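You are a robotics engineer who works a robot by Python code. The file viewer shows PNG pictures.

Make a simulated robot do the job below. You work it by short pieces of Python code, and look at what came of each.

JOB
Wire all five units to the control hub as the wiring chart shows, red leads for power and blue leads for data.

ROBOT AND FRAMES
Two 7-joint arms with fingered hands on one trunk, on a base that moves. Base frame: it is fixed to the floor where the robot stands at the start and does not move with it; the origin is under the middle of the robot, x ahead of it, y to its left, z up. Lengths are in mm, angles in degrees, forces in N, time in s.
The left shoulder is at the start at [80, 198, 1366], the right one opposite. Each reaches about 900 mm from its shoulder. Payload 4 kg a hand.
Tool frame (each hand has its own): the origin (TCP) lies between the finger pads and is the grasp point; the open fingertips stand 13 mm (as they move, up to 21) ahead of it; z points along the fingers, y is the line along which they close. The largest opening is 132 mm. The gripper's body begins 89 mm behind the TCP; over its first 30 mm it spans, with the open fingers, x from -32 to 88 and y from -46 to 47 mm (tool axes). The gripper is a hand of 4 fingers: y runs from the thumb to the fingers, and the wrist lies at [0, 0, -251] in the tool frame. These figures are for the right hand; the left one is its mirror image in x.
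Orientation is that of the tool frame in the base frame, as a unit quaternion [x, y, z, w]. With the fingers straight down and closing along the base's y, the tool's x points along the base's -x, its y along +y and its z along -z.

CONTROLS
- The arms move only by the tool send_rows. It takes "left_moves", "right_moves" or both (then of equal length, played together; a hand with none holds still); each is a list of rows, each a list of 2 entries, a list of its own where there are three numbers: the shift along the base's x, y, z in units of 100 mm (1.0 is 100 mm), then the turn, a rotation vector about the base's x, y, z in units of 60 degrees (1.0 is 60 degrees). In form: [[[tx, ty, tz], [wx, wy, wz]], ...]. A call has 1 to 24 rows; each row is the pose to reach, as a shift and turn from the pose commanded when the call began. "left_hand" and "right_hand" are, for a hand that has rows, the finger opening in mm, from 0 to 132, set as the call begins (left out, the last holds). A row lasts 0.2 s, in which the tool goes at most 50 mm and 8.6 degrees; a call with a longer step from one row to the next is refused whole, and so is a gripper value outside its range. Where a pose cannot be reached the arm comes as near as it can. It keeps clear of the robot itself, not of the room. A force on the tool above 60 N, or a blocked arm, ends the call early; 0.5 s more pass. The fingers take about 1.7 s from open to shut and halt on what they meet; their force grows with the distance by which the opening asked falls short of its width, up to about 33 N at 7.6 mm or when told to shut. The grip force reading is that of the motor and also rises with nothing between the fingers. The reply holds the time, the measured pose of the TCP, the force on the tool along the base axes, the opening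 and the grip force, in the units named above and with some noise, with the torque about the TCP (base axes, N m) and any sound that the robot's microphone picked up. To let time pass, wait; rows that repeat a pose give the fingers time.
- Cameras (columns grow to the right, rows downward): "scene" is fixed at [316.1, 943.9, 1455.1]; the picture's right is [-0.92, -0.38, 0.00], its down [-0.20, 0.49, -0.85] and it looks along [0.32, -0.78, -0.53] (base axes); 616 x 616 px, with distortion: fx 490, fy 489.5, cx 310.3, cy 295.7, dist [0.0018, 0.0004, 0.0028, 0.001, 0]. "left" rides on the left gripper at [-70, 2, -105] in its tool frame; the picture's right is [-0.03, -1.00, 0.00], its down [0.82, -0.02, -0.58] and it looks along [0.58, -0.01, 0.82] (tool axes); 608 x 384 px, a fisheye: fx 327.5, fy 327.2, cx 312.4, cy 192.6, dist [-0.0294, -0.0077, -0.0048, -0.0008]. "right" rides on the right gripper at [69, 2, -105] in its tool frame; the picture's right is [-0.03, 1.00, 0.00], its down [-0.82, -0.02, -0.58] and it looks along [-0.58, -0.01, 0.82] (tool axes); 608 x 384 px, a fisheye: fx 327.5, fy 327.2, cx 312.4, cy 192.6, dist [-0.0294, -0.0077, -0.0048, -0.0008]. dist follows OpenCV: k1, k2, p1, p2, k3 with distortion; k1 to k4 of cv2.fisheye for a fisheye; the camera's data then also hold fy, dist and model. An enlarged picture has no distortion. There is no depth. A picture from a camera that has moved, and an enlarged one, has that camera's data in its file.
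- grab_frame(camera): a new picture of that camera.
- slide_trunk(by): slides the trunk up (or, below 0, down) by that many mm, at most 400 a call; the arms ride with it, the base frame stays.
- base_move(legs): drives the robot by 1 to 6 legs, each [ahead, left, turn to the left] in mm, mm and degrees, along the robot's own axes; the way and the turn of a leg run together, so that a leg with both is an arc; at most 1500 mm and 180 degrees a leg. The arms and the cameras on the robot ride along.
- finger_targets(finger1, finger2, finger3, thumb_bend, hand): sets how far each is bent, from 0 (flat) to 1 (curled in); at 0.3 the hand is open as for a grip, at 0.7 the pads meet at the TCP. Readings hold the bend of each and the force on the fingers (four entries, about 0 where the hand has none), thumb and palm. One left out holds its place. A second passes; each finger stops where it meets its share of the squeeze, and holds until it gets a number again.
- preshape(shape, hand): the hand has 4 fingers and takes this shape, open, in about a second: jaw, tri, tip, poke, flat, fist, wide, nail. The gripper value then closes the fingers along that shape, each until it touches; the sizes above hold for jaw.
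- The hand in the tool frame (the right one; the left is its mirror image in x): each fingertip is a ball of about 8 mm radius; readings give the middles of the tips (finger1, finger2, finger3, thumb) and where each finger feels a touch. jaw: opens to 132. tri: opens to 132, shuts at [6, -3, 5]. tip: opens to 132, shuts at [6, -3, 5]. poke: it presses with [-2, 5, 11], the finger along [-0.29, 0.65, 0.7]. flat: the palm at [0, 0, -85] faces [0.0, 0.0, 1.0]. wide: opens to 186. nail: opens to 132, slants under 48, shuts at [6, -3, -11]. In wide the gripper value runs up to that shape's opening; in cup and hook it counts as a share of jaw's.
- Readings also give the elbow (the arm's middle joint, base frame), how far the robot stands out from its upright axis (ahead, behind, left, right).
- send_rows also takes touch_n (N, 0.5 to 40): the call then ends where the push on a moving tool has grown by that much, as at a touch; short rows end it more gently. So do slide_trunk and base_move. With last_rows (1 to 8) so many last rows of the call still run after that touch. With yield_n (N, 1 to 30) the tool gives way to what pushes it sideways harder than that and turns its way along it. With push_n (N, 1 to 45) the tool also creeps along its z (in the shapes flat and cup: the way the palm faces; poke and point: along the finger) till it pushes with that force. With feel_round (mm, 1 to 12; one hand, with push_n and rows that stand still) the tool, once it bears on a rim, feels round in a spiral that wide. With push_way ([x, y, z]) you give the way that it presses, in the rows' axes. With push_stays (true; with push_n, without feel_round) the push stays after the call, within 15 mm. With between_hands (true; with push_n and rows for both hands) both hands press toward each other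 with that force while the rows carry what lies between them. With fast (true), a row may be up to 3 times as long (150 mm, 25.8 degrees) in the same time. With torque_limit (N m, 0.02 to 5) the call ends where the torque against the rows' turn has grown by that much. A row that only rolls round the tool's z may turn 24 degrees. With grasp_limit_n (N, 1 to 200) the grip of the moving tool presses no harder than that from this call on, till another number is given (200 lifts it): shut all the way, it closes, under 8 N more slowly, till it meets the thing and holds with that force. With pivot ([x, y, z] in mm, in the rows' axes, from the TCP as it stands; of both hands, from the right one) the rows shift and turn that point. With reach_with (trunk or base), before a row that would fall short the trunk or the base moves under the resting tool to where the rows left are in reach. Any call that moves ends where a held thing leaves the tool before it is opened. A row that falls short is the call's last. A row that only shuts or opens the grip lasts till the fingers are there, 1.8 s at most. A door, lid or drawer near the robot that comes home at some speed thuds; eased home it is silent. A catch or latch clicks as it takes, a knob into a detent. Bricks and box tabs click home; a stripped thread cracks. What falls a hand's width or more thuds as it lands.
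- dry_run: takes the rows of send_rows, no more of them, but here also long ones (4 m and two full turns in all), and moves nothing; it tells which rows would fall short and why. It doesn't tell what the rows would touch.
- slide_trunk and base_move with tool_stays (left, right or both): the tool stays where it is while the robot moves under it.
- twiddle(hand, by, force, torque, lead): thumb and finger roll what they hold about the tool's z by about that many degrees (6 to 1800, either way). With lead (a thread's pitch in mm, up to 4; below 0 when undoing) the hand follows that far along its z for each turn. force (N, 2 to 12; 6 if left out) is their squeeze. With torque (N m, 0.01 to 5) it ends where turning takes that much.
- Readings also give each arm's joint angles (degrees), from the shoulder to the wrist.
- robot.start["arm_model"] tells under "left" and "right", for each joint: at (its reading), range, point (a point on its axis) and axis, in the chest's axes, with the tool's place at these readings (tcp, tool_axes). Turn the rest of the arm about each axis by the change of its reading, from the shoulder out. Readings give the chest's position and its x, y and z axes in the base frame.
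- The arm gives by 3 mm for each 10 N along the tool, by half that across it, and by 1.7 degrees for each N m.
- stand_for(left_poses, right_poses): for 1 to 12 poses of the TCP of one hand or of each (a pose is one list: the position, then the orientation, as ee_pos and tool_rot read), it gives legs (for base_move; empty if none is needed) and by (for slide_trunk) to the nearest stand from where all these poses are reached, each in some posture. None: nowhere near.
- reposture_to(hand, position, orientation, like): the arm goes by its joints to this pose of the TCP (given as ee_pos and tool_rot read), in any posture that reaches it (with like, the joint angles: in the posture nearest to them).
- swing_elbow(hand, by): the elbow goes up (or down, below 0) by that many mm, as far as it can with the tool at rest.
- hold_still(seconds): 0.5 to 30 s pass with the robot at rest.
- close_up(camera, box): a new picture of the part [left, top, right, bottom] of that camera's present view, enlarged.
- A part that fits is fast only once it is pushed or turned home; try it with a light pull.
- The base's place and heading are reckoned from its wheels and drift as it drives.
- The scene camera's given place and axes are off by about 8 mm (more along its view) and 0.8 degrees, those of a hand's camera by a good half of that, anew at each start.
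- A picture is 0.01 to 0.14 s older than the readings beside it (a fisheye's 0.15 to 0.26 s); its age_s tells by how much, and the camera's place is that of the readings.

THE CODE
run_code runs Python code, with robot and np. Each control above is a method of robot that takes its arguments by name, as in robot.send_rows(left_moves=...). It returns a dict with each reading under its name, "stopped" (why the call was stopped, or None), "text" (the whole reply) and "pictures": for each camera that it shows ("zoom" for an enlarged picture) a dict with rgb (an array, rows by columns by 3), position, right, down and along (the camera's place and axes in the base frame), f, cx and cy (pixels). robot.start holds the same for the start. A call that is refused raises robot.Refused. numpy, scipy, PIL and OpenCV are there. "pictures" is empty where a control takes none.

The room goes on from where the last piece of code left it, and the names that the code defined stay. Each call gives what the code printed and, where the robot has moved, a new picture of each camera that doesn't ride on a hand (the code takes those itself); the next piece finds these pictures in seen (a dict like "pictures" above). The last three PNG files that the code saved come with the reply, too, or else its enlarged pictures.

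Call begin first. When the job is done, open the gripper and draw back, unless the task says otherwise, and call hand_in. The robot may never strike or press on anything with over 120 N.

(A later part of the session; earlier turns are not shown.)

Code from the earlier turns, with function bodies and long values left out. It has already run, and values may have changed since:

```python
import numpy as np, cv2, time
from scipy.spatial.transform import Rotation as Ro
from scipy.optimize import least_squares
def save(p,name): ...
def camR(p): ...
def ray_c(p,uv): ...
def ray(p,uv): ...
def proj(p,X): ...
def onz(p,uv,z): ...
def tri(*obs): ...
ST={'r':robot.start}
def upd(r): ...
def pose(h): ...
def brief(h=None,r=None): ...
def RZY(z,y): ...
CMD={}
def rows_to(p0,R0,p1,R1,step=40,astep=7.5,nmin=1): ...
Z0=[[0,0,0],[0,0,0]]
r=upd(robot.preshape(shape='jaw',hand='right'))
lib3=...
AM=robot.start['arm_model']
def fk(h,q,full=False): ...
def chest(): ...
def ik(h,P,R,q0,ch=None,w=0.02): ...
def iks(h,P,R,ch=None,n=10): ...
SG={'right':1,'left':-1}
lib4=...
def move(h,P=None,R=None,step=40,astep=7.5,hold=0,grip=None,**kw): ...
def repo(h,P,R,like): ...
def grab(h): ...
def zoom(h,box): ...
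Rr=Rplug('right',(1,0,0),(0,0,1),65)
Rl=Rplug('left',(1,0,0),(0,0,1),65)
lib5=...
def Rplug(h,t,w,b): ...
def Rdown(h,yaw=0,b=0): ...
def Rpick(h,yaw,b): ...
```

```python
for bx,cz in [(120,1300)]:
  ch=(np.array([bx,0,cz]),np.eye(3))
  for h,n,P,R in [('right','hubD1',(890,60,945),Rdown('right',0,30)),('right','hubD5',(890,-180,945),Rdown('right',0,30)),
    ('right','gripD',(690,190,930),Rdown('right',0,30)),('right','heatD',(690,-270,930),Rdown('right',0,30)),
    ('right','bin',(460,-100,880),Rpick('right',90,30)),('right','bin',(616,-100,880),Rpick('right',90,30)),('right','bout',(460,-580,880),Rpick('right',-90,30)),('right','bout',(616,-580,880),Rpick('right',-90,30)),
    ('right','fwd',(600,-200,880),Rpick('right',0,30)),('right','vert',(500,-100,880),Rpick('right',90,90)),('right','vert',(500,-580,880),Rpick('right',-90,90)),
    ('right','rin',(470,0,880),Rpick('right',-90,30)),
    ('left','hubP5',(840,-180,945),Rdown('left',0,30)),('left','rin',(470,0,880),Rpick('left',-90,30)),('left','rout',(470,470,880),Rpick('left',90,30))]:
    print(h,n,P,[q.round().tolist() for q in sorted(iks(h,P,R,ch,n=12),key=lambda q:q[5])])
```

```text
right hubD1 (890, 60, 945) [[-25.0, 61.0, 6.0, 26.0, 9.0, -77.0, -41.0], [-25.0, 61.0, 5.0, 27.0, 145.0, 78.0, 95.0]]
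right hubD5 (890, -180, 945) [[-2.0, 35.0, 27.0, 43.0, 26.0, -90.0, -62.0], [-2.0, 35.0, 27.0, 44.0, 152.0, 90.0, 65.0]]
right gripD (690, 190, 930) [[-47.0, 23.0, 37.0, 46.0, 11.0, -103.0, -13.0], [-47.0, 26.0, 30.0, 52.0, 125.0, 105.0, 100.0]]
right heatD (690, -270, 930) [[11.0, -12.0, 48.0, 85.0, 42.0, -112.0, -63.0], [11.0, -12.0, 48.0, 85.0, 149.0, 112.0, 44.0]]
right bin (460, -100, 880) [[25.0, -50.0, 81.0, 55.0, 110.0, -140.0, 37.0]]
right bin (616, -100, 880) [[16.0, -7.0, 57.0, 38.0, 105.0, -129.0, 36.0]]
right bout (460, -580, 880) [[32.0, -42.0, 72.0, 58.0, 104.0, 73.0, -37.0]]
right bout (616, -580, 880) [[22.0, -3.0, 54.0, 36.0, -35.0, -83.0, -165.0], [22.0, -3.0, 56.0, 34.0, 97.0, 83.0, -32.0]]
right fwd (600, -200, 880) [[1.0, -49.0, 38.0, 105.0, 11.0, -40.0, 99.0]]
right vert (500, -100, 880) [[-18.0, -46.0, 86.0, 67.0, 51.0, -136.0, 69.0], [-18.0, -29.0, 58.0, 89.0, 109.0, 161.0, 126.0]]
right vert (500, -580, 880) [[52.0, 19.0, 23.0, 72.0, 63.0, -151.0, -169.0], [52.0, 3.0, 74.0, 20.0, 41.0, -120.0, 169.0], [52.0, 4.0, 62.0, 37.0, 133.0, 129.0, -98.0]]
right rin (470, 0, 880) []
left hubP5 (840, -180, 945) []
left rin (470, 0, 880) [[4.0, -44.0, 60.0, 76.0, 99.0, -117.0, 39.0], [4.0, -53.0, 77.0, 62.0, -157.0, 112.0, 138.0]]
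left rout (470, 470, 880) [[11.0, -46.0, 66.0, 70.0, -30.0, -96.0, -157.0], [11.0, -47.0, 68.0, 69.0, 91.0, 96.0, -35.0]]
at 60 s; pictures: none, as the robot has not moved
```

```python
for h,P in [('right',(500,-220,1080)),('left',(500,220,1080))]:
    R=Rdown(h,0,35); q=[q for q in iks(h,P,R) if q[5]<0][0]; print(q)
    try:
        r=repo(h,P,R,q); brief(h)
    except robot.Refused as e: print('ref',e)
```

```text
[   4.51  -25.46   55.29  107.24   48.3  -127.9   -47.48]
right t 66.3 pos [499.9, -221.4, 1080.0] z [0.572, -0.003, -0.82] y [0.004, 1.0, -0.001] F [-0.3, 0.4, 0.6] T [0.01, -0.01, 0.0] open 131.5 gf 0.0 ff [0.1, 0.0, 0.1, 0.0, 0.0, 0.1] J [4.5, -28.7, 60.8, 104.2, 47.5, -126.8, -48.1] stop None
[   4.57  -25.35   56.11  107.22   49.32 -129.41  -46.5 ]
left t 72.4 pos [501.6, 220.3, 1079.3] z [0.572, 0.001, -0.82] y [-0.001, -1.0, -0.003] F [0.1, 0.7, -0.1] T [-0.04, 0.0, -0.01] open 132.1 gf 0.1 ff [0.0, 0.0, 0.1, 0.0, 0.0, 0.0] J [4.7, -32.6, 68.6, 99.9, 47.2, -126.1, -49.0] stop None
at 72 s; pictures: scene
```

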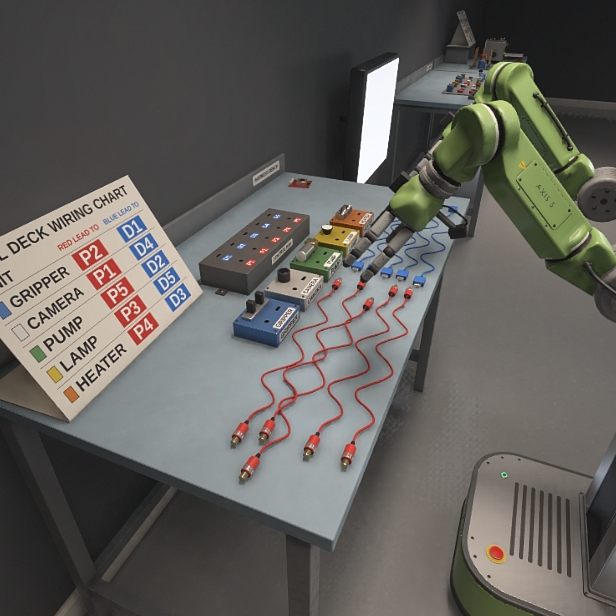

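```python
r=upd(robot.base_move(legs=[[140,-60,0]])); CMD.clear(); print(r['robot x, y, heading'],r['stopped'],r['chest position'])
move('left',(560,380,1080),Rdown('left',20,30))
SV={'right':[],'left':[]}
def survey(h,P,R):
    move(h,P,R); upd(robot.hold_still(seconds=0.6)); p=grab(h); SV[h].append(p); return p
p=survey('right',(660,-200,1020),Rdown('right',0,5)); save(p,'a.png'); brief('right')
p=survey('right',(780,-100,1020),Rdown('right',0,5)); save(p,'b.png'); brief('right')
```

```text
[145.2, -61.6, 0.4] None [148.4, -59.3, 1347.0]
right t 78.7 pos [660.1, -201.8, 1019.6] z [0.088, 0.002, -0.996] y [-0.0, 1.0, 0.002] F [-0.7, 0.6, -0.2] T [-0.01, 0.02, -0.02] open 131.5 gf 0.0 ff [0.0, 0.0, 0.0, 0.0, 0.0, 0.0] J [-7.5, -13.8, 81.3, 51.5, 61.9, -150.8, -20.2] stop None
right t 80.5 pos [781.3, -99.0, 1019.0] z [0.088, 0.002, -0.996] y [-0.002, 1.0, 0.002] F [-1.1, 0.2, -0.3] T [0.0, -0.01, -0.01] open 131.5 gf 0.2 ff [0.0, 0.1, 0.0, 0.0, 0.0, 0.0] J [-16.3, 28.8, 50.8, 29.5, 46.3, -131.1, -26.2] stop None
at 80 s; pictures: scene, a.png, b.png
```

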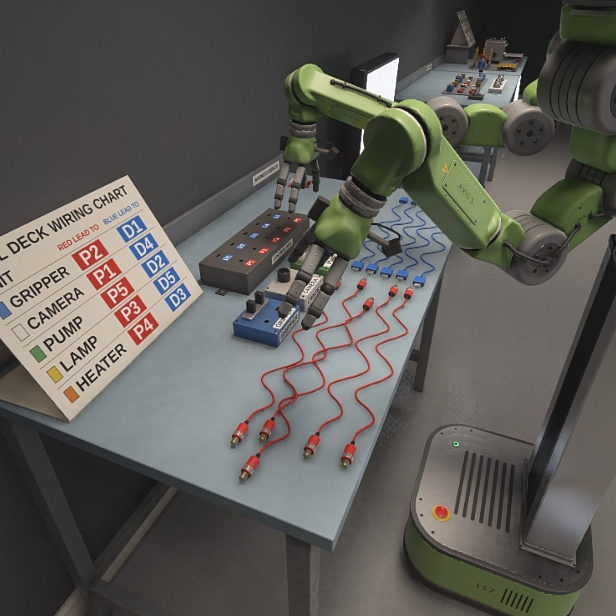

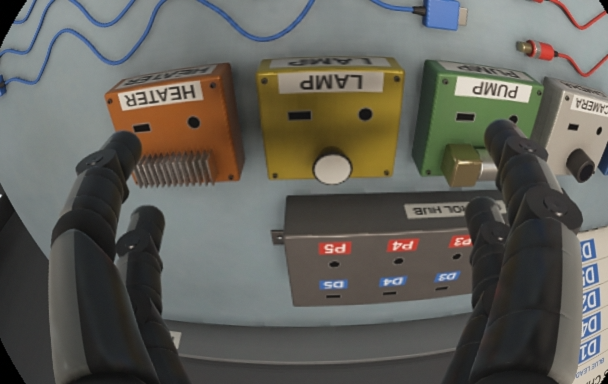

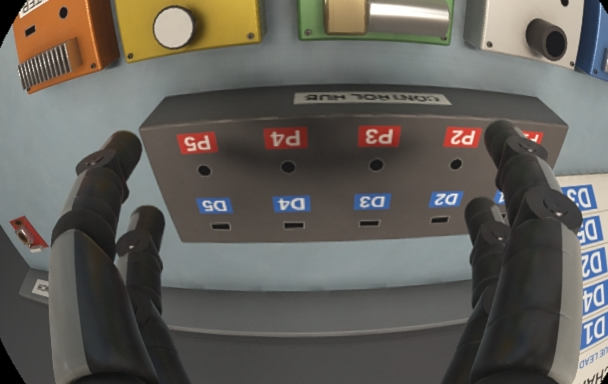

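```python
a,b=SV['right'][:2]
for n,u,v in [('P5',(334,264),(204,170)),('P4',(399,260),(288,167)),('D5',(333,296),(220,226)),('D4',(389,293),(293,225)),('D3',(441,288),(369,223)),('lampTop',(333,170),(173,29)),('heatD',(141,127),(30,30)),('camP',(600,127),(565,2))]:
    print(n,tri((a,u),(b,v)))
z=zoom('right',[250,120,410,250]); save(z,'a.png'); print({k:v for k,v in z.items() if k!='rgb'},z['rgb'].shape); print({k:v for k,v in b.items() if k!='rgb'})
z=zoom('right',[330,190,410,250]); save(z,'b.png'); print({k:v for k,v in z.items() if k!='rgb'},z['rgb'].shape)
```

```text
P5 (array([ 843.26, -184.14,  920.4 ]), [0.46, 0.46])
P4 (array([ 842.72, -118.29,  920.06]), [1.24, 1.24])
D5 (array([ 903.47, -183.74,  921.56]), [0.68, 0.68])
D4 (array([ 903.2 , -118.86,  921.4 ]), [0.64, 0.64])
D3 (array([903.8 , -53.4 , 920.55]), [0.77, 0.77])
lampTop (array([ 733.59, -187.35,  912.99]), [0.96, 0.96])
heatD (array([ 694.57, -347.33,  894.12]), [0.37, 0.37])
camP (array([692.84, 119.6 , 883.61]), [2.06, 2.06])
{'position': array([ 703. ,  -98.2, 1115.9]), 'right': array([0.03, 1.  , 0.  ]), 'down': array([ 0.76, -0.02,  0.65]), 'along': array([ 0.65, -0.01, -0.76]), 'f': 1190.6, 'cx': 233.9, 'cy': 333.6, 'age_s': 0.205} (608, 608, 3)
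{'position': array([ 703. ,  -98.2, 1115.9]), 'right': array([0.03, 1.  , 0.  ]), 'down': array([ 0.76, -0.02,  0.65]), 'along': array([ 0.65, -0.01, -0.76]), 'f': 327.5, 'cx': 312.4, 'cy': 192.6, 'fy': 327.2, 'dist': array([-0.03, -0.01, -0.  , -0.  ]), 'model': 'fisheye', 'age_s': 0.205, 'tcp': (array([ 781.3,  -99. , 1019. ]), Rotation.from_matrix(array([[-1.  , -0.  ,  0.09],
                            [-0.  ,  1.  ,  0.  ],
                            [-0.09,  0.  , -1.  ]])))}
{'position': array([ 703. ,  -98.2, 1115.9]), 'right': array([0.03, 1.  , 0.  ]), 'down': array([ 0.76, -0.02,  0.65]), 'along': array([ 0.65, -0.01, -0.76]), 'f': 2268.1, 'cx': -110.6, 'cy': 104.7, 'age_s': 0.205} (608, 608, 3)
at 80 s; pictures: a.png, b.png
```

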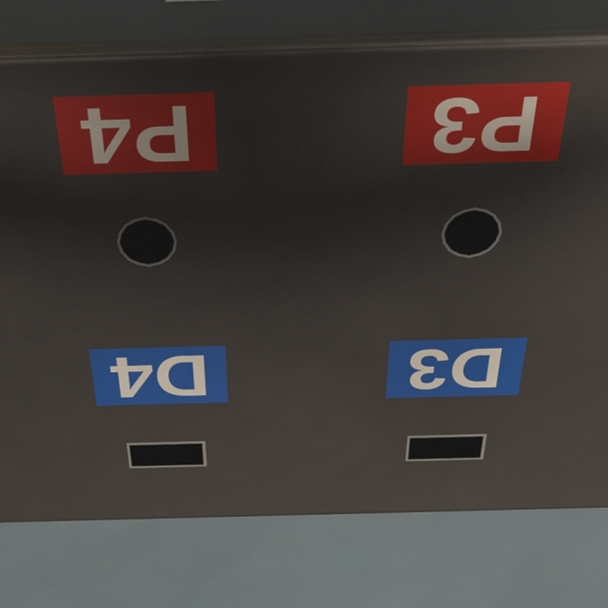

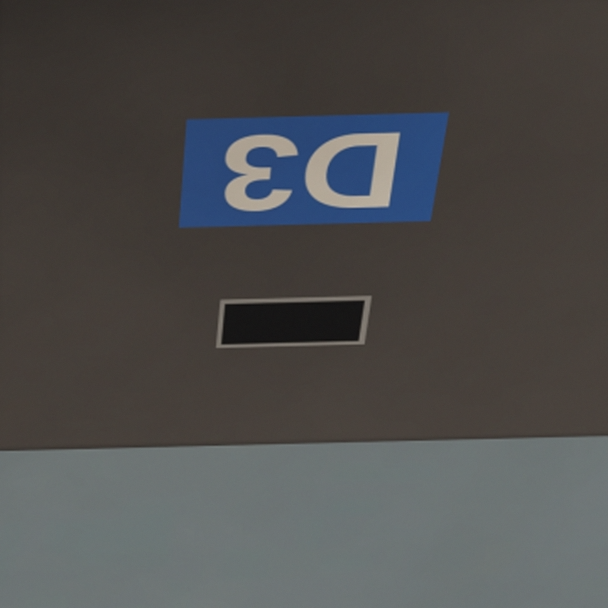

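```python
lib6=r'''
CAL={'right':np.zeros(6),'left':np.zeros(6),'scene':np.zeros(6)}
def corr(p,c=None):
    """apply calibration (given in camera axes) to a raw picture"""
    c=CAL[p['cam']] if c is None else c
    q=dict(p); R=p['R0']; R2=R@Ro.from_rotvec(c[3:],degrees=True).as_matrix()
    q['position']=p['p0']+R@c[:3]; q['right'],q['down'],q['along']=R2.T
    return q
def wrap(p,h):
    p['cam']=h; p['p0']=np.array(p['position'],float); p['R0']=camR(p)
    if h!='scene': p['tcp']=pose(h)
    return corr(p)
def grab(h): return wrap(robot.grab_frame(camera=h)['pictures'][h],h)
def zoom(h,box): return wrap(robot.close_up(camera=h,box=[int(round(v)) for v in box])['pictures']['zoom'],h)
def zoom_at(p,X,half):
    """zoom on the 3D point X with half-width in mm, p being the present wide picture"""
    u=proj(p,X); H,W=p['rgb'].shape[:2]
    s=max(p['f']*half/np.linalg.norm(np.array(X)-p['position']),18); s=min(s,H/2-1)
    if not(0<=u[0]<W and 0<=u[1]<H): return None
    cx=np.clip(u[0],s,W-s);cy=np.clip(u[1],s,H-s)
    return zoom(p['cam'],[cx-s,cy-s,cx+s,cy+s])
def ortho(p,C,hx,hy,s,ex=(1,0,0),ey=(0,1,0)):
    """picture of a plane through C: up is ex, left is ey"""
    a=np.arange(hx*s*2+1)/s-hx;b=np.arange(hy*s*2+1)/s-hy
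    A,B=np.meshgrid(a,b,indexing='ij')
    X=np.array(C,float)-A[...,None]*np.array(ex,float)-B[...,None]*np.array(ey,float)
    uv=proj(p,X.reshape(-1,3)).reshape(X.shape[:2]+(2,)).astype(np.float32)
    return cv2.remap(p['rgb'],uv[...,0],uv[...,1],cv2.INTER_CUBIC),X
def find_socket(p,C,kind,half=20,dbg=None):
    s=8; im,X=ortho(p,C,half,half,s); g=cv2.GaussianBlur(im.astype(np.float32).max(2),(0,0),1.2)
    best=None
    for th in np.arange(14,90,4):
        n,lab,st,ce=cv2.connectedComponentsWithStats((g<th).astype(np.uint8),connectivity=4)
        for i in range(1,n):
            x,y,w,hh,A=st[i]
            if x==0 or y==0 or x+w>=g.shape[1] or y+hh>=g.shape[0]: continue
            A=A/s/s
            if A<40 or A>125: continue
            m=(lab==i).astype(np.uint8); cs=max(cv2.findContours(m,cv2.RETR_EXTERNAL,cv2.CHAIN_APPROX_NONE)[0],key=len)
            (cx,cy),(a,b),ang=cv2.minAreaRect(cs)
            if a<b: a,b,ang=b,a,ang+90
            a=(a+1)/s;b=(b+1)/s
            ok=(8<b and a<12 and a/b<1.15 and .72<A/a/b<.86) if kind=='P' else (12.5<a<18 and 4<b<7.5 and A/a/b>.88)
            if ok:
                ring=cv2.dilate(m,np.ones((3,3),np.uint8))-m
                gr=np.hypot(cv2.Sobel(g,cv2.CV_32F,1,0),cv2.Sobel(g,cv2.CV_32F,0,1))[ring>0]
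                sc=np.percentile(gr,25)
                if best is None or sc>best[0]: best=(sc,ce[i],a,b,-((ang+90)%180-90),th)
    if dbg is not None: dbg.append(im)
    if best is None: return None
    c=best[1]; P=np.array(C,float)+[half-c[1]/s,half-c[0]/s,0]
    return dict(P=P,uv=proj(p,P),size=(round(best[2],1),round(best[3],1)),ang=best[4],th=best[5],sc=best[0])
'''
open('lib6.py','w').write(lib6); exec(lib6)
SK={}
for i in range(1,6):
    SK['P%d'%i]=np.array([843,-184+65*(5-i),921.]); SK['D%d'%i]=np.array([903.5,-184+65*(5-i),921.])
for n,u in [('heatD',(141,127)),('heatP',(194,122)),('lampD',(299,115)),('lampP',(365,114)),('pumpD',(465,117)),('pumpP',(512,119)),('camD',(573,127)),('camP',(600,127))]:
    SK[n]=onz(a,u,894); print(n,SK[n])
SK['gripD']=SK['camD']+[0,116,0];SK['gripP']=SK['camP']+[0,116,0]
def kind(n): return n[0] if n[0] in 'PD' else n[-1]
OBS=[]
def observe(h,names=None,half=20,dbg=None,verbose=True):
    upd(robot.hold_still(seconds=0.5)); p=grab(h); vid=len(SV[h]); SV[h].append(p); out={}
    for n in names or SK:
        u=proj(p,SK[n]); d=SK[n]-p['position']
        if not(60<u[0]<548 and 12<u[1]<372) or np.linalg.norm(d)>380 or -d[2]/np.linalg.norm(d)<0.4: continue
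        z=zoom_at(p,SK[n],26); f=find_socket(z,SK[n],kind(n),half,dbg)
        if f:
            OBS.append(dict(h=h,v=vid,n=n,d=ray_c(z,f['uv'])[0],p0=z['p0'],R0=z['R0'],f=f)); out[n]=f
            if verbose: print(' ',n,(f['P']-SK[n])[:2],f['size'],round(f['ang'],1),f['th'],round(float(f['sc'])))
    return out
dbg=[];t0=time.time(); observe('right',dbg=dbg); print(time.time()-t0,len(dbg))
save(np.hstack([cv2.resize(d,(120,120),interpolation=cv2.INTER_AREA) for d in dbg]),'a.png')
```

```text
heatD [ 694.33 -347.05  894.  ]
heatP [ 694.73 -296.31  894.  ]
lampD [ 693.93 -211.84  894.  ]
lampP [ 693.79 -161.53  894.  ]
pumpD [693.58 -76.56 894.  ]
pumpP [691.97 -27.38 894.  ]
camD [692.7   58.71 894.  ]
camP [687.39 108.17 894.  ]
  P2 [-0.66  0.45] (10.6, 10.5) -56.3 62 204
  D2 [0.38 0.75] (16.9, 7.1) -0.0 70 204
  P3 [-0.27  0.32] (10.6, 10.5) 57.5 46 131
  D3 [0.86 0.56] (16.9, 7.0) 0.5 58 185
  P4 [0.13 0.05] (10.7, 10.6) 59.0 46 110
  D4 [1.31 0.19] (17.0, 7.0) -0.0 70 197
  P5 [ 0.55 -0.34] (10.7, 10.6) 56.3 50 162
  D5 [ 1.78 -0.27] (17.0, 7.1) 0.5 62 185
10.220320224761963 10
at 81 s; pictures: scene, a.png
```

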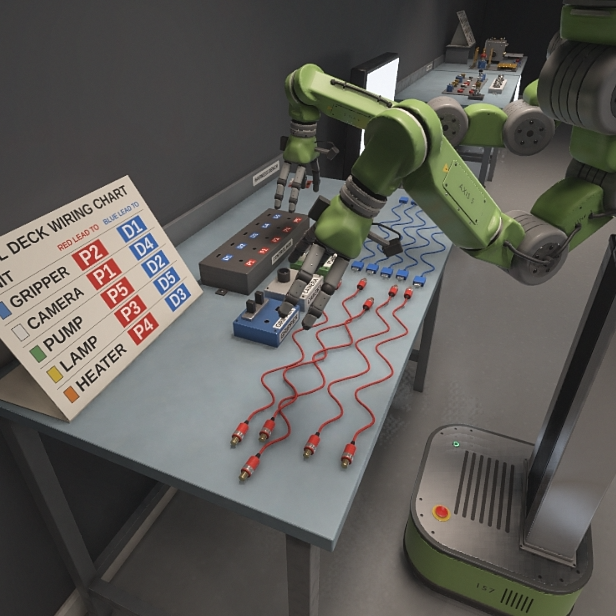

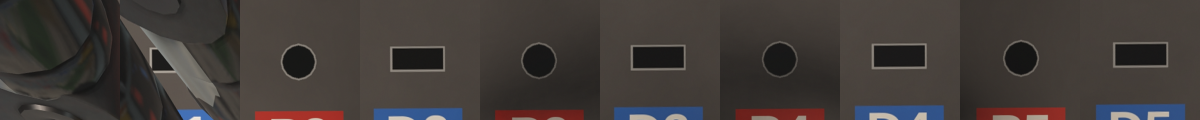

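```python
lib6=lib6.replace("A>125","A>150").replace("12.5<a<18 and 4<b<7.5","14.5<a<19.5 and 5.5<b<8.5").replace("8<b and a<12","9<b and a<12.5")
open('lib6.py','w').write(lib6); exec(lib6)
def Rv(h,yaw,b,roll=0):
    R=Rdown(h,yaw,b); a=np.radians(yaw)
    return Ro.from_rotvec(np.array([np.cos(a),np.sin(a),0])*roll,degrees=True)*R
for P,yaw,b,roll in [((830,-120,985),0,15,0),((800,-170,990),35,10,0),((800,-60,990),-35,10,0),((780,-30,1000),0,20,20),((780,-150,1000),0,10,-20),((680,-300,980),0,10,0),((660,-200,970),-25,10,0),((660,-130,970),30,15,0),((670,0,975),0,15,0),((670,90,975),20,20,0)]:
    move('right',P,Rv('right',yaw,b,roll)); o=observe('right',verbose=False); print(P,yaw,{n:(f['P']-SK[n])[:2].round(1).tolist() for n,f in o.items()})
brief('right')
```

```text
(830, -120, 985) 0 {'P2': [-1.6, -0.8], 'D2': [-0.7, -0.4], 'P3': [-1.3, -0.7], 'D3': [-0.3, -0.4], 'P4': [-0.9, -0.8], 'D4': [0.2, -0.6], 'P5': [-0.5, -1.0], 'D5': [0.7, -1.0]}
(800, -170, 990) 35 {'D1': [1.3, -2.8], 'P2': [0.2, -3.6], 'D2': [1.3, -3.0], 'P3': [0.4, -3.6], 'D3': [1.4, -3.1], 'P4': [0.5, -3.6], 'D4': [1.5, -3.3], 'P5': [0.6, -3.6], 'D5': [1.6, -3.5], 'pumpD': [0.9, -3.3]}
(800, -60, 990) -35 {'P1': [-0.4, 3.0], 'P2': [0.3, 3.2], 'P3': [0.8, 3.1], 'D3': [1.8, 3.3], 'P4': [1.4, 2.5], 'D4': [2.5, 2.6], 'P5': [2.0, 1.6], 'D5': [3.3, 1.6], 'lampD': [0.6, -1.3], 'lampP': [0.4, -0.9]}
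(780, -30, 1000) 0 {'P1': [-4.0, -3.0], 'D1': [-3.0, -2.7], 'P2': [-3.7, -2.6], 'D2': [-2.7, -2.6], 'P3': [-3.4, -2.4], 'D3': [-2.3, -2.5], 'P4': [-3.1, -2.4], 'D4': [-2.0, -2.6]}
(780, -150, 1000) 0 {'P4': [-1.1, 3.8], 'D4': [-0.3, 4.0], 'P5': [-0.6, 3.7], 'D5': [0.3, 3.8]}
(680, -300, 980) 0 {'P5': [-0.6, -0.8], 'D5': [1.6, -0.4], 'heatD': [-0.5, -1.1], 'heatP': [-1.3, -1.1], 'lampD': [-0.9, 0.3], 'lampP': [-1.1, 0.5]}
(660, -200, 970) -25 {'P5': [-3.0, 2.5], 'heatD': [0.7, 1.2], 'heatP': [-0.2, 1.1], 'lampD': [-0.1, 2.1], 'lampP': [-0.5, 1.9], 'pumpD': [-1.0, 1.4]}
(660, -130, 970) 30 {'P3': [-2.1, -2.4], 'P4': [-1.8, -2.7], 'lampD': [0.0, -2.9], 'lampP': [-0.0, -3.0], 'pumpD': [-0.1, -2.8], 'pumpP': [1.3, -1.7]}
(670, 0, 975) 0 {'P1': [-4.1, 2.9], 'P2': [-3.2, 3.0], 'P3': [-2.2, 2.7], 'P4': [-1.3, 2.1], 'lampP': [0.3, -1.3], 'pumpD': [-0.1, -0.4], 'pumpP': [1.1, 0.8], 'camD': [-0.2, -0.4], 'camP': [4.5, 0.1]}
(670, 90, 975) 20 {'P1': [-5.5, 1.7], 'P2': [-4.9, 1.8], 'pumpD': [-1.6, -2.1], 'pumpP': [-0.3, -1.2], 'camD': [-1.4, -2.4], 'camP': [3.5, -1.9]}
right t 101.4 pos [671.4, 86.2, 975.3] z [0.326, 0.113, -0.939] y [-0.341, 0.94, -0.005] F [0.5, -0.7, -0.4] T [0.0, 0.0, -0.01] open 131.5 gf 0.0 ff [0.0, 0.0, 0.1, 0.0, 0.1, 0.0] J [-40.7, 4.2, 61.8, 44.2, 28.9, -111.2, -34.3] stop None
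at 101 s; pictures: scene, 220_zoom.png, 221_zoom.png, 222_zoom.png
```

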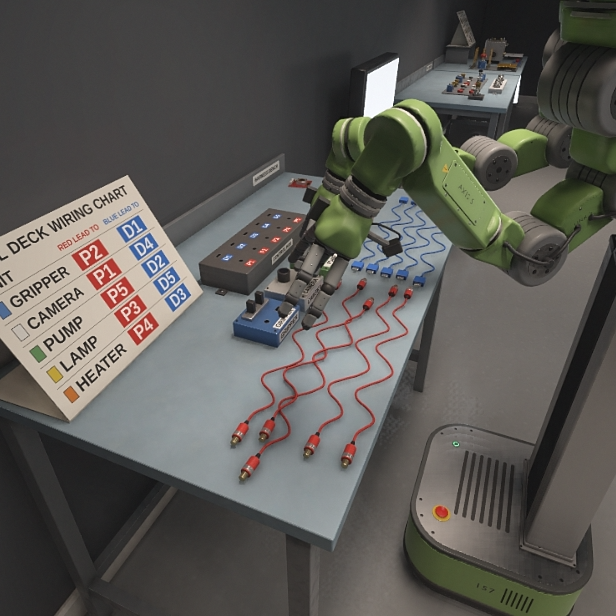

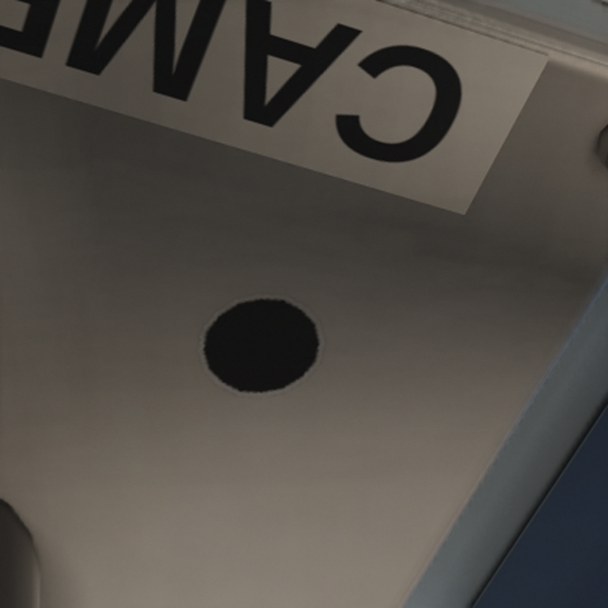

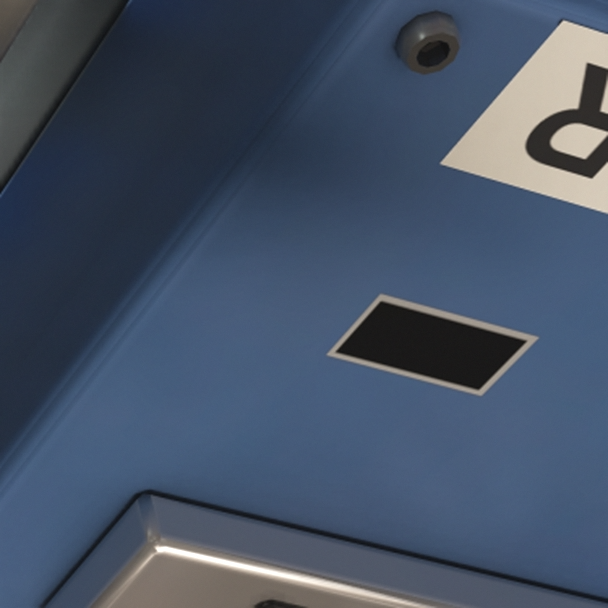

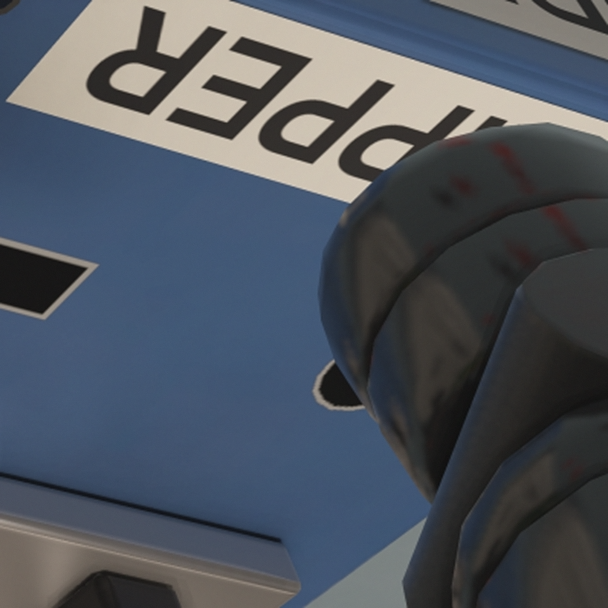

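```python
SK['camP']=SK['camD']+[-0.4,50,0];SK['gripD']=SK['camD']+[-0.7,135,0];SK['gripP']=SK['camP']+[-0.7,135,0]
PARK={'right':((520,-480,1060),Rdown('right',-20,30)),'left':((520,400,1060),Rdown('left',20,30))}
move('right',(620,-100,1060),Rdown('right',0,30)); move('right',*PARK['right'])
for P,yaw,b,roll in [((670,210,1000),0,10,0),((670,200,970),25,10,0),((670,120,970),-30,15,0),((790,60,990),0,10,0),((790,20,1000),0,10,20),((800,30,995),30,15,0),((800,30,990),-35,10,0),((790,-40,1000),0,20,-20),((800,-80,985),-15,20,0),((670,-40,975),-10,15,0),((670,-160,975),-20,20,0)]:
    move('left',P,Rv('left',yaw,b,roll)); o=observe('left',verbose=False); print(P,yaw,len(o),list(o))
def BA(hs=('right','left')):
    names=[n for n in SK if sum(o['n']==n for o in OBS)>=2]; views=sorted({(o['h'],o['v']) for o in OBS})
    ob=[o for o in OBS if o['n'] in names]
    ni=np.array([names.index(o['n']) for o in ob]);vi=np.array([views.index((o['h'],o['v'])) for o in ob]);hi=np.array([hs.index(o['h']) for o in ob])
    R0=np.array([o['R0'] for o in ob]);p0=np.array([o['p0'] for o in ob]);d=np.array([o['d'] for o in ob])
    def un(x): return x[:12].reshape(2,6),x[12:12+3*len(names)].reshape(-1,3),x[12+3*len(names):].reshape(-1,6)
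    def f(x):
        c,X,V=un(x); cc=c[hi]+V[vi]
        dw=np.einsum('nij,nj->ni',R0,Ro.from_rotvec(cc[:,3:],degrees=True).apply(d)); o=p0+np.einsum('nij,nj->ni',R0,cc[:,:3])
        e=np.cross(X[ni]-o,dw)/0.15
        return np.r_[e.ravel(),(V/[.4,.4,.4,.12,.12,.12]).ravel(),(c/[5,5,5,.6,.6,.6]).ravel()]
    s=least_squares(f,np.r_[np.zeros(12),np.array([SK[n] for n in names]).ravel(),np.zeros(6*len(views))],loss='soft_l1')
    c,X,V=un(s.x); print('rms',np.sqrt(np.mean(s.fun[:3*len(ob)]**2)*1.5)*.15); print(c); print('view sd',V.std(0))
    return c,dict(zip(names,X)),dict(zip(views,V))
c,X,V=BA()
for n in X: print(n,X[n])
save(np.zeros((8,8,3),np.uint8),'a.png')
```

```text
STOP stopped in row 6 (right hand): the arm was blocked (arm near the robot's body); the commanded pose is now the measured one
(670, 210, 1000) 0 5 ['P1', 'camD', 'camP', 'gripD', 'gripP']
(670, 200, 970) 25 4 ['camD', 'camP', 'gripD', 'gripP']
(670, 120, 970) -30 7 ['P1', 'P2', 'pumpP', 'camD', 'camP', 'gripD', 'gripP']
(790, 60, 990) 0 7 ['P1', 'D1', 'P2', 'D2', 'P3', 'P4', 'D5']
(790, 20, 1000) 0 6 ['P1', 'D1', 'P2', 'D2', 'P3', 'D3']
(800, 30, 995) 30 7 ['P1', 'D1', 'P2', 'D2', 'P3', 'P4', 'D4']
(800, 30, 990) -35 10 ['P1', 'D1', 'P2', 'D2', 'P3', 'D3', 'P4', 'D4', 'D5', 'pumpD']
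(790, -40, 1000) 0 8 ['P2', 'D2', 'P3', 'D3', 'P4', 'D4', 'P5', 'D5']
(800, -80, 985) -15 8 ['P2', 'D2', 'P3', 'D3', 'P4', 'D4', 'P5', 'D5']
(670, -40, 975) -10 9 ['P2', 'P3', 'P4', 'P5', 'lampD', 'pumpD', 'pumpP', 'camD', 'camP']
(670, -160, 975) -20 6 ['P4', 'P5', 'lampD', 'lampP', 'pumpD', 'pumpP']
rms 0.03033350710795947
[[-0.14 -4.74  9.85  0.25 -0.07  0.35]
 [-3.47 -7.28 -3.34 -0.21  0.63  0.47]]
view sd [0.34 0.27 0.41 0.08 0.06 0.05]
P1 [847.6  78.9 908.1]
D1 [909.79  78.66 908.26]
P2 [847.54  12.84 908.1 ]
D2 [909.69  12.64 908.17]
P3 [847.5  -53.27 908.05]
D3 [909.62 -53.45 908.17]
P4 [ 847.4  -119.41  908.07]
D4 [ 909.5  -119.57  908.15]
P5 [ 847.28 -185.5   908.08]
D5 [ 909.43 -185.65  908.14]
heatD [ 696.12 -347.96  883.48]
heatP [ 696.14 -297.6   883.49]
lampD [ 696.05 -212.27  883.82]
lampP [ 696.03 -162.14  883.95]
pumpD [696.45 -77.17 883.58]
pumpP [696.44 -26.98 883.77]
camD [696.69  58.07 883.68]
camP [696.64 108.23 883.71]
gripD [697.6  193.25 882.71]
gripP [698.03 243.87 882.  ]
at 129 s; pictures: scene, a.png
```

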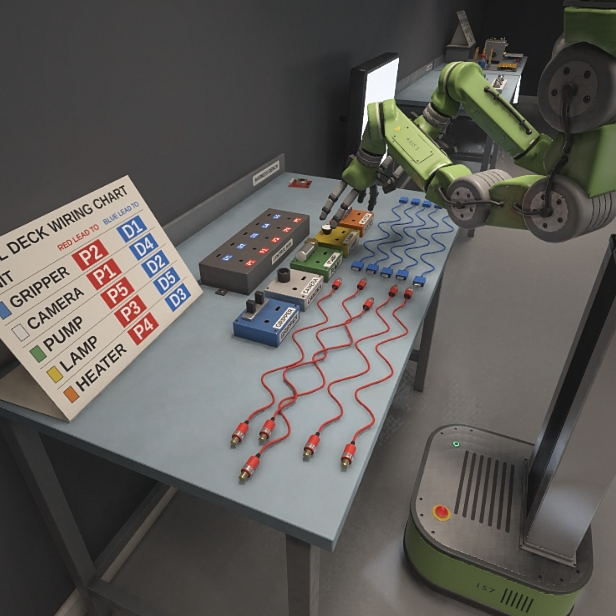

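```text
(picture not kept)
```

```python
CAL['right'],CAL['left']=c[0].copy(),c[1].copy(); SK.update(X)
move('left',(600,100,1040),Rdown('left',0,25)); brief()
def t2w(h,x,ps=None):
    P,R=ps or pose(h); return P+R.apply(x)
def w2t(h,X,ps=None):
    P,R=ps or pose(h); return R.inv().apply(np.array(X)-P)
def circle(p,im,C,rad,col):
    d=C-p['position'];D=np.linalg.norm(d);d/=D;a=np.cross(d,[0,0,1.]);a/=np.linalg.norm(a);b=np.cross(d,a)
    th=np.linspace(0,2*np.pi,40)[:,None];rr=rad*np.sqrt(1-(rad/D)**2)
    for u in proj(p,C-d*rad**2/D+rr*(np.cos(th)*a+np.sin(th)*b)): cv2.circle(im,(int(round(u[0])),int(round(u[1]))),1,col,-1)
ims=[]
for h in ['right','left']:
    r=upd(robot.send_rows(**{h+'_moves':[Z0]*2,h+'_hand':24})); T=[]
    for i in range(6): r=upd(robot.hold_still(seconds=0.5)); T.append(r[h+'_fingertips'])
    T=np.mean(T[1:],0); print(T)
    z=zoom(h,[220,90,400,270]); im=np.clip(z['rgb'].astype(float)*1.5,0,255).astype(np.uint8)
    for t in T: circle(z,im,t2w(h,t),8,(0,255,0)); circle(corr(z,np.zeros(6)),im,t2w(h,t),8,(255,0,0))
    ims.append(im)
save(np.hstack(ims),'a.png')
```

```text
left t 130.9 pos [598.7, 99.5, 1036.4] z [0.427, -0.008, -0.904] y [-0.002, -1.0, 0.008] F [-0.1, -0.2, -0.1] T [-0.03, 0.0, -0.02] open 132.1 gf 0.1 ff [0.0, 0.1, 0.1, 0.1, 0.0, 0.0] J [-7.9, -50.5, 85.5, 89.8, 40.3, -123.8, -40.4] stop None
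right t 130.9 pos [577.4, -264.8, 1061.6] z [0.497, -0.068, -0.865] y [0.147, 0.989, 0.006] F [0.5, -0.1, 0.5] T [-0.01, 0.01, 0.02] open 131.5 gf 0.2 ff [0.0, 0.1, 0.0, 0.1, 0.0, 0.0] J [-2.1, -57.8, 84.1, 101.6, 36.7, -121.4, -39.6] stop None
[[ 17.9  19.4   5. ]
 [-17.6  20.2   5. ]
 [-17.9 -18.9   5. ]
 [ 17.8 -20.2   5.1]]
[[-18.7  19.3   5.4]
 [ 17.1  20.4   5.4]
 [ 18.7 -19.9   4.8]
 [-18.2 -19.4   5. ]]
at 143 s; pictures: scene, a.png
```

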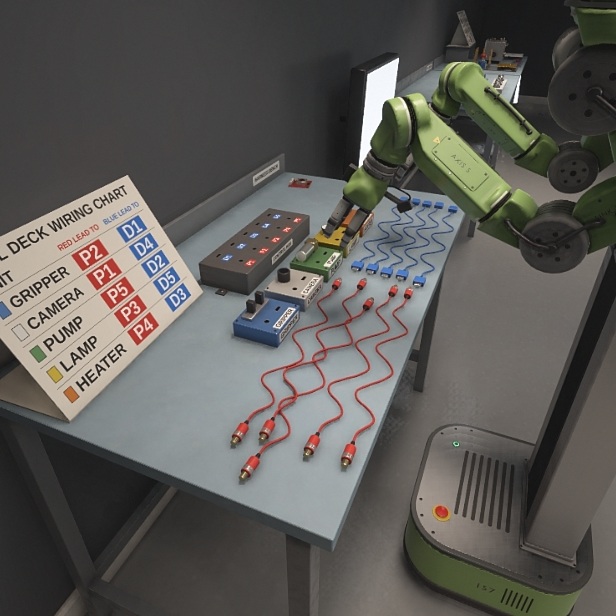

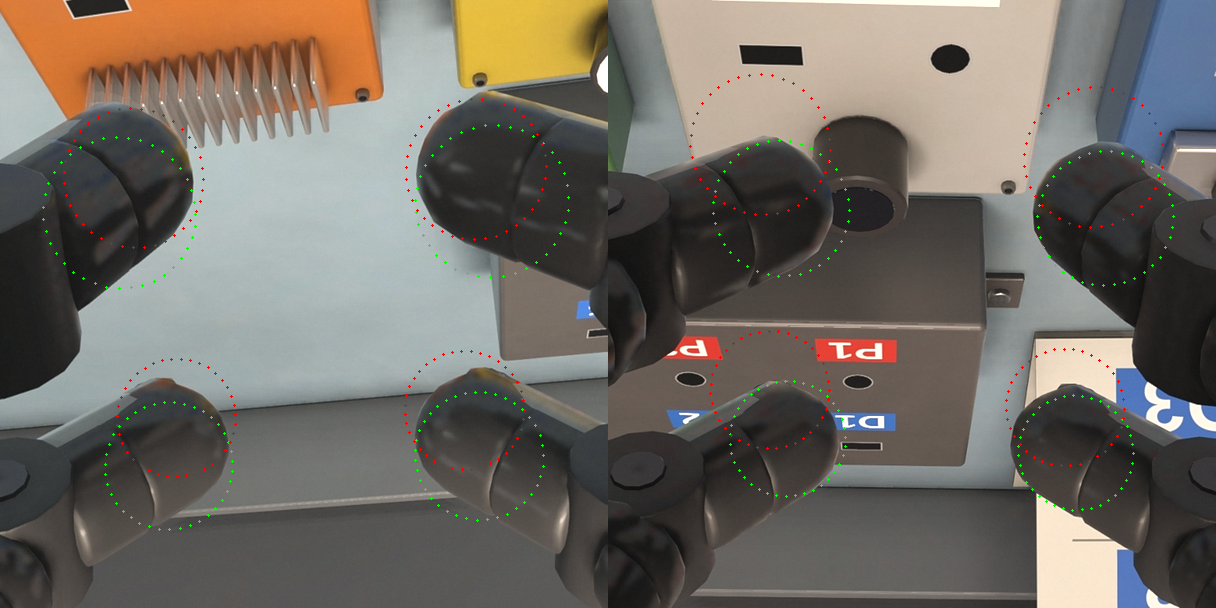

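```python
def tips(h): return t2w(h,np.array(ST['r'][h+'_fingertips']))
def touch(h,d,n=2.0,step=1.5):
    p0,R0=CMD.get(h) or pose(h); d=np.array(d,float); m=min(24,int(np.ceil(np.linalg.norm(d)/step)))
    r=upd(robot.send_rows(**{h+'_moves':[[(d*(i+1)/m/100).tolist(),[0,0,0]] for i in range(m)]},touch_n=n))
    if r['stopped']: CMD.pop(h,None)
    else: CMD[h]=(p0+d,R0)
    return r
move('left',(620,330,1040),Rdown('left',10,25))
move('right',(760,-200,1000),Rdown('right',0,15)); move('right',(845,-150,945),Rdown('right',0,15)); print(tips('right'))
r=touch('right',(0,0,-28)); print(r['stopped']); r=upd(robot.hold_still(seconds=0.6)); brief('right'); print(tips('right'),r['right_mean force']); print(r['text'])
z=grab('right'); save(z,'a.png')
move('right',(845,-150,990))
```

```text
STOP stopped in row 3 (left hand): the arm was blocked (arm near the robot's body); the commanded pose is now the measured one
[[ 832.55 -129.43  934.27]
 [ 866.9  -128.61  943.21]
 [ 867.17 -167.71  943.45]
 [ 832.65 -169.03  934.36]]
stopped in row 13 (right hand): the force on the tool changed by as much as was asked; the commanded pose now lies on the row's line, as far along as the tool got
right t 151.2 pos [846.1, -149.1, 928.9] z [0.256, -0.004, -0.967] y [0.001, 1.0, -0.004] F [-0.2, 0.1, 0.4] T [0.0, -0.01, -0.03] open 24.9 gf 0.0 ff [0.9, 0.0, 0.0, 0.1, 0.0, 0.1] J [-10.9, 30.7, 40.4, 24.5, 26.7, -97.3, -49.3] stop None
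[[ 829.63 -128.93  919.18]
 [ 864.4  -128.91  928.49]
 [ 864.67 -168.01  928.72]
 [ 830.19 -169.33  919.5 ]] [0.16, -0.19, 0.9]
time: 151.2
left_ee_pos: [604.1, 152.1, 1036.1]
left_tool_rot: [0.976, 0.019, 0.215, 0.002]
left_wrist_force: [-0.2, 0.0, 0.6]
left_mean force: [0.21, -0.04, -0.08]
left_wrist_torque: [-0.01, -0.03, -0.01]
left_opening: 24.0
left_gripper_force: 0.1
left_shape: jaw
left_bend: [0.63, 0.63, 0.63, 0.63]
left_finger forces: [0.0, 0.0, 0.1, 0.0, 0.0, 0.1]
left_fingertips: [[-18.7, 19.3, 5.4], [17.1, 20.4, 5.4], [18.7, -19.9, 4.8], [-18.2, -19.4, 5.0]]
left_joint angles: [2.5, -49.9, 85.8, 88.8, 44.1, -123.9, -47.0]
left_elbow: [226.5, 139.0, 1122.5]
right_ee_pos: [846.1, -149.1, 928.9]
right_tool_rot: [0.0, 0.992, -0.002, 0.129]
right_wrist_force: [-0.2, 0.1, 0.4]
right_mean force: [0.16, -0.19, 0.9]
right_wrist_torque: [0.0, -0.01, -0.03]
right_opening: 24.9
right_gripper_force: 0.0
right_shape: jaw
right_bend: [0.63, 0.63, 0.63, 0.62]
right_finger forces: [0.9, 0.0, 0.0, 0.1, 0.0, 0.1]
right_fingertips: [[18.4, 20.2, 5.1], [-17.6, 20.2, 5.0], [-17.9, -18.9, 5.0], [17.8, -20.2, 5.1]]
right_touch: [[22.9, 18.8, 13.8], -, -, -]
right_joint angles: [-10.9, 30.7, 40.4, 24.5, 26.7, -97.3, -49.3]
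right_elbow: [475.9, -208.2, 1180.7]
trunk travel left (down, up): [-754.0, 86.0]
robot x, y, heading: [145.0, -61.5, 0.4]
stands out: [730.0, 275.0, 275.0, 277.0]
chest position: [148.7, -58.8, 1343.3]
chest axes: [[1.0, 0.0017, -0.0022], [-0.0017, 1.0, -0.0003], [0.0022, 0.0003, 1.0]]
stops so far: 2
at 153 s; pictures: scene, a.png
```

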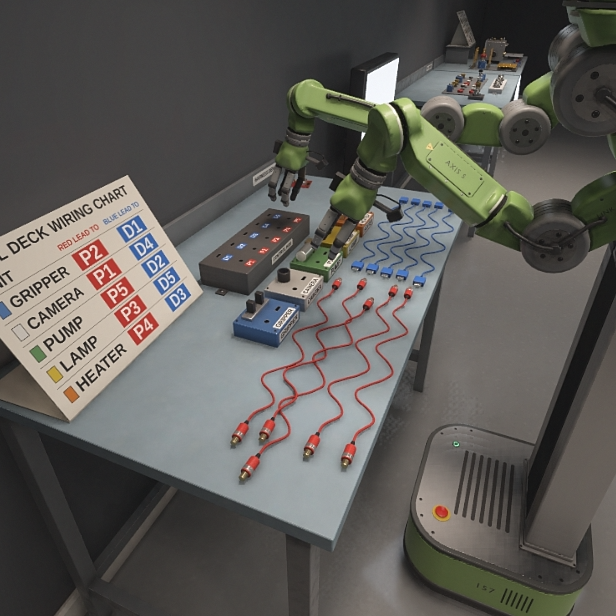

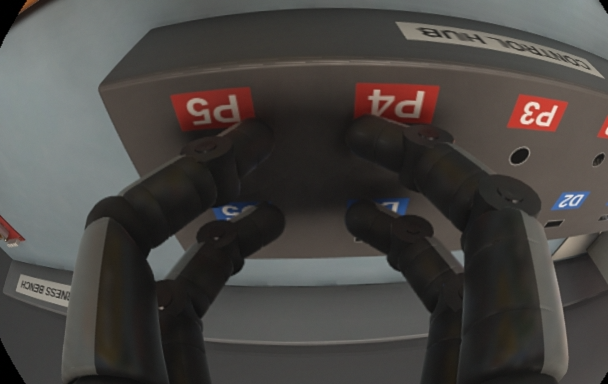

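```python
def dry(h,P,R):
    p0,R0=CMD.get(h) or pose(h); d,w,n=rows_to(p0,R0,P,R,40,7.5); n=min(n,24)
    return robot.dry_run(**{h+'_moves':[[(d*(i+1)/n/100).tolist(),(w*(i+1)/n/60).tolist()] for i in range(n)]})
r=dry('left',(620,330,1040),Rdown('left',10,25)); print(r.keys(),r['text'])
r=upd(robot.swing_elbow(hand='left',by=60)); CMD.pop('left',None); brief('left'); print(r['left_elbow'], r['text'][:300])
r=dry('left',(620,330,1040),Rdown('left',10,25)); print(r['text'])
```

```text
dict_keys(['stopped', 'text', 'every row is in reach', 'left fingertips at the last pose, as now bent (base frame)', 'pictures']) every row is in reach
left fingertips at the last pose, as now bent (base frame): [[609.0, 307.0, 1028.0], [641.0, 312.0, 1043.0], [634.0, 352.0, 1043.0], [602.0, 346.0, 1028.0]]
left t 153.5 pos [603.9, 152.1, 1035.8] z [0.422, 0.003, -0.907] y [0.03, -0.999, 0.011] F [0.2, -0.5, 0.8] T [0.02, -0.01, -0.01] open 24.0 gf 0.1 ff [0.0, 0.1, 0.1, 0.0, 0.1, 0.1] J [2.5, -53.7, 88.2, 86.0, 40.4, -117.5, -50.8] stop None
[217.1, 137.0, 1142.2] time: 153.5
left_ee_pos: [603.9, 152.1, 1035.8]
left_tool_rot: [0.976, 0.016, 0.216, 0.002]
left_wrist_force: [0.2, -0.5, 0.8]
left_wrist_torque: [0.02, -0.01, -0.01]
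left_opening: 24.0
left_gripper_force: 0.1
left_shape: jaw
left_bend: [0.63, 0.63, 0.63, 0.63]
left_finger forces: [0.0, 0.1, 0.1, 0.
every row is in reach
left fingertips at the last pose, as now bent (base frame): [[609.0, 307.0, 1028.0], [641.0, 312.0, 1044.0], [634.0, 352.0, 1044.0], [602.0, 346.0, 1028.0]]
at 153 s; pictures: scene
```

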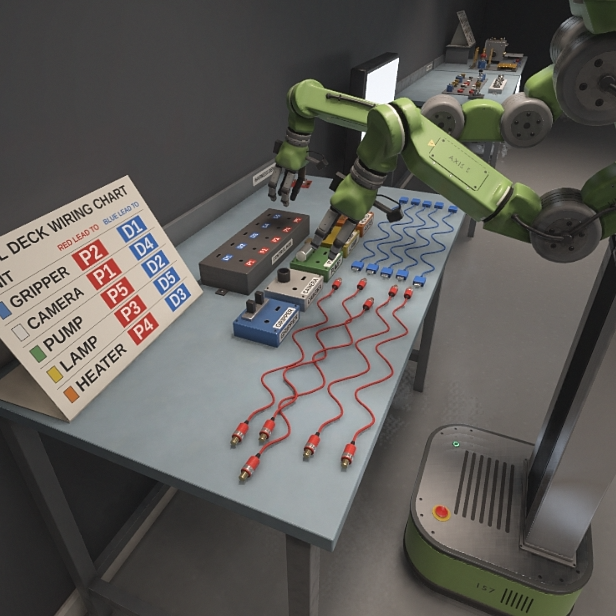

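```python
lib7=r'''
class Unsafe(Exception): pass
def Q(h): return np.array(ST['r'][h+'_joint angles'],float)
def risky(q): return q[1]<-36 and q[0]>-14 or (q[0]>10 and q[1]<-27)
def predict(h,P,R,q=None,start=None,n=4):
    p0,R0=start or CMD.get(h) or pose(h); q=Q(h) if q is None else q; out=[]
    w=(R*R0.inv()).as_rotvec(); n=max(n,int(np.linalg.norm(w)/0.3)+1)
    for i in range(1,n+1):
        q,e=ik(h,p0+(np.array(P)-p0)*i/n,Ro.from_rotvec(w*i/n)*R0,q); out.append((q,e))
    return out
def go(h,P=None,R=None,force=False,**kw):
    p0,R0=CMD.get(h) or pose(h); P=p0 if P is None else np.array(P,float); R=R0 if R is None else R
    d,w,n=rows_to(p0,R0,P,R,40,7.5)
    if n>1 and not force:
        pr=predict(h,P,R)
        if any(e>3 or (risky(q) and not risky(Q(h))) for q,e in pr): raise Unsafe(str([(q.round().tolist(),round(e)) for q,e in pr]))
    m=int(np.ceil(n/5))
    for i in range(1,m+1):
        k=dict(kw)
        if i<m: k.pop('hold',None)
        if i>1: k.pop('grip',None)
        r=move(h,p0+d*i/m,Ro.from_rotvec(w*i/m,degrees=True)*R0,**k)
        if r['stopped'] or h not in CMD: raise Unsafe('stopped/off '+str(r['stopped'])+str(Q(h)))
        if i<m and risky(Q(h)) and not force: raise Unsafe('risky '+str(Q(h)))
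    return r
def nopic(): save(np.zeros((4,4,3),np.uint8),'a.png')
'''
open('lib7.py','w').write(lib7); exec(lib7)
go('left',(730,150,1040),Rdown('left',0,25)); brief('left')
go('left',(700,420,1060),Rdown('left',20,25)); brief('left')
# near view of the hub for calibration
go('right',(850,-120,950),Rdown('right',0,25)); observe('right')
go('right',(850,-120,960),Rdown('right',0,-5)); observe('right')
nopic()
```

```text
left t 154.7 pos [731.0, 152.9, 1039.5] z [0.416, 0.0, -0.909] y [0.0, -1.0, 0.0] F [0.2, -0.4, 0.2] T [0.01, -0.04, 0.01] open 24.0 gf 0.0 ff [0.1, 0.1, 0.0, 0.0, 0.0, 0.0] J [2.0, -18.6, 82.7, 55.2, 39.6, -116.1, -53.0] stop None
left t 158.0 pos [702.5, 418.6, 1060.7] z [0.393, 0.137, -0.909] y [0.341, -0.94, 0.006] F [-1.1, 0.2, 0.9] T [-0.04, 0.01, -0.05] open 24.0 gf 0.0 ff [0.0, 0.1, 0.1, 0.0, 0.0, 0.0] J [32.9, -3.0, 77.8, 44.1, 44.4, -116.2, -62.4] stop None
  P3 [0.66 0.05] (10.9, 10.8) 58.0 66 210
  P4 [ 0.56 -0.46] (10.9, 10.8) 56.3 50 127
  D4 [ 1.04 -0.59] (17.3, 7.2) -0.4 66 201
  P5 [ 0.44 -0.92] (10.9, 10.8) -56.3 66 199
Traceback (most recent call last):
  File "code19", line 34, in <module>
    go('right',(850,-120,960),Rdown('right',0,-5)); observe('right')
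    ~~^^^^^^^^^^^^^^^^^^^^^^^^^^^^^^^^^^^^^^^^^^^^
Unsafe: [([-14.0, 31.0, 39.0, 28.0, 25.0, -97.0, -46.0], 0), ([-13.0, 44.0, 30.0, 20.0, 29.0, -101.0, -45.0], 0), ([-12.0, 65.0, 7.0, 14.0, 31.0, -101.0, -46.0], 0), ([-12.0, 78.0, -12.0, 19.0, 34.0, -105.0, -45.0], 20)]
at 160 s; pictures: scene, 395_zoom.png, 396_zoom.png, 397_zoom.png
```

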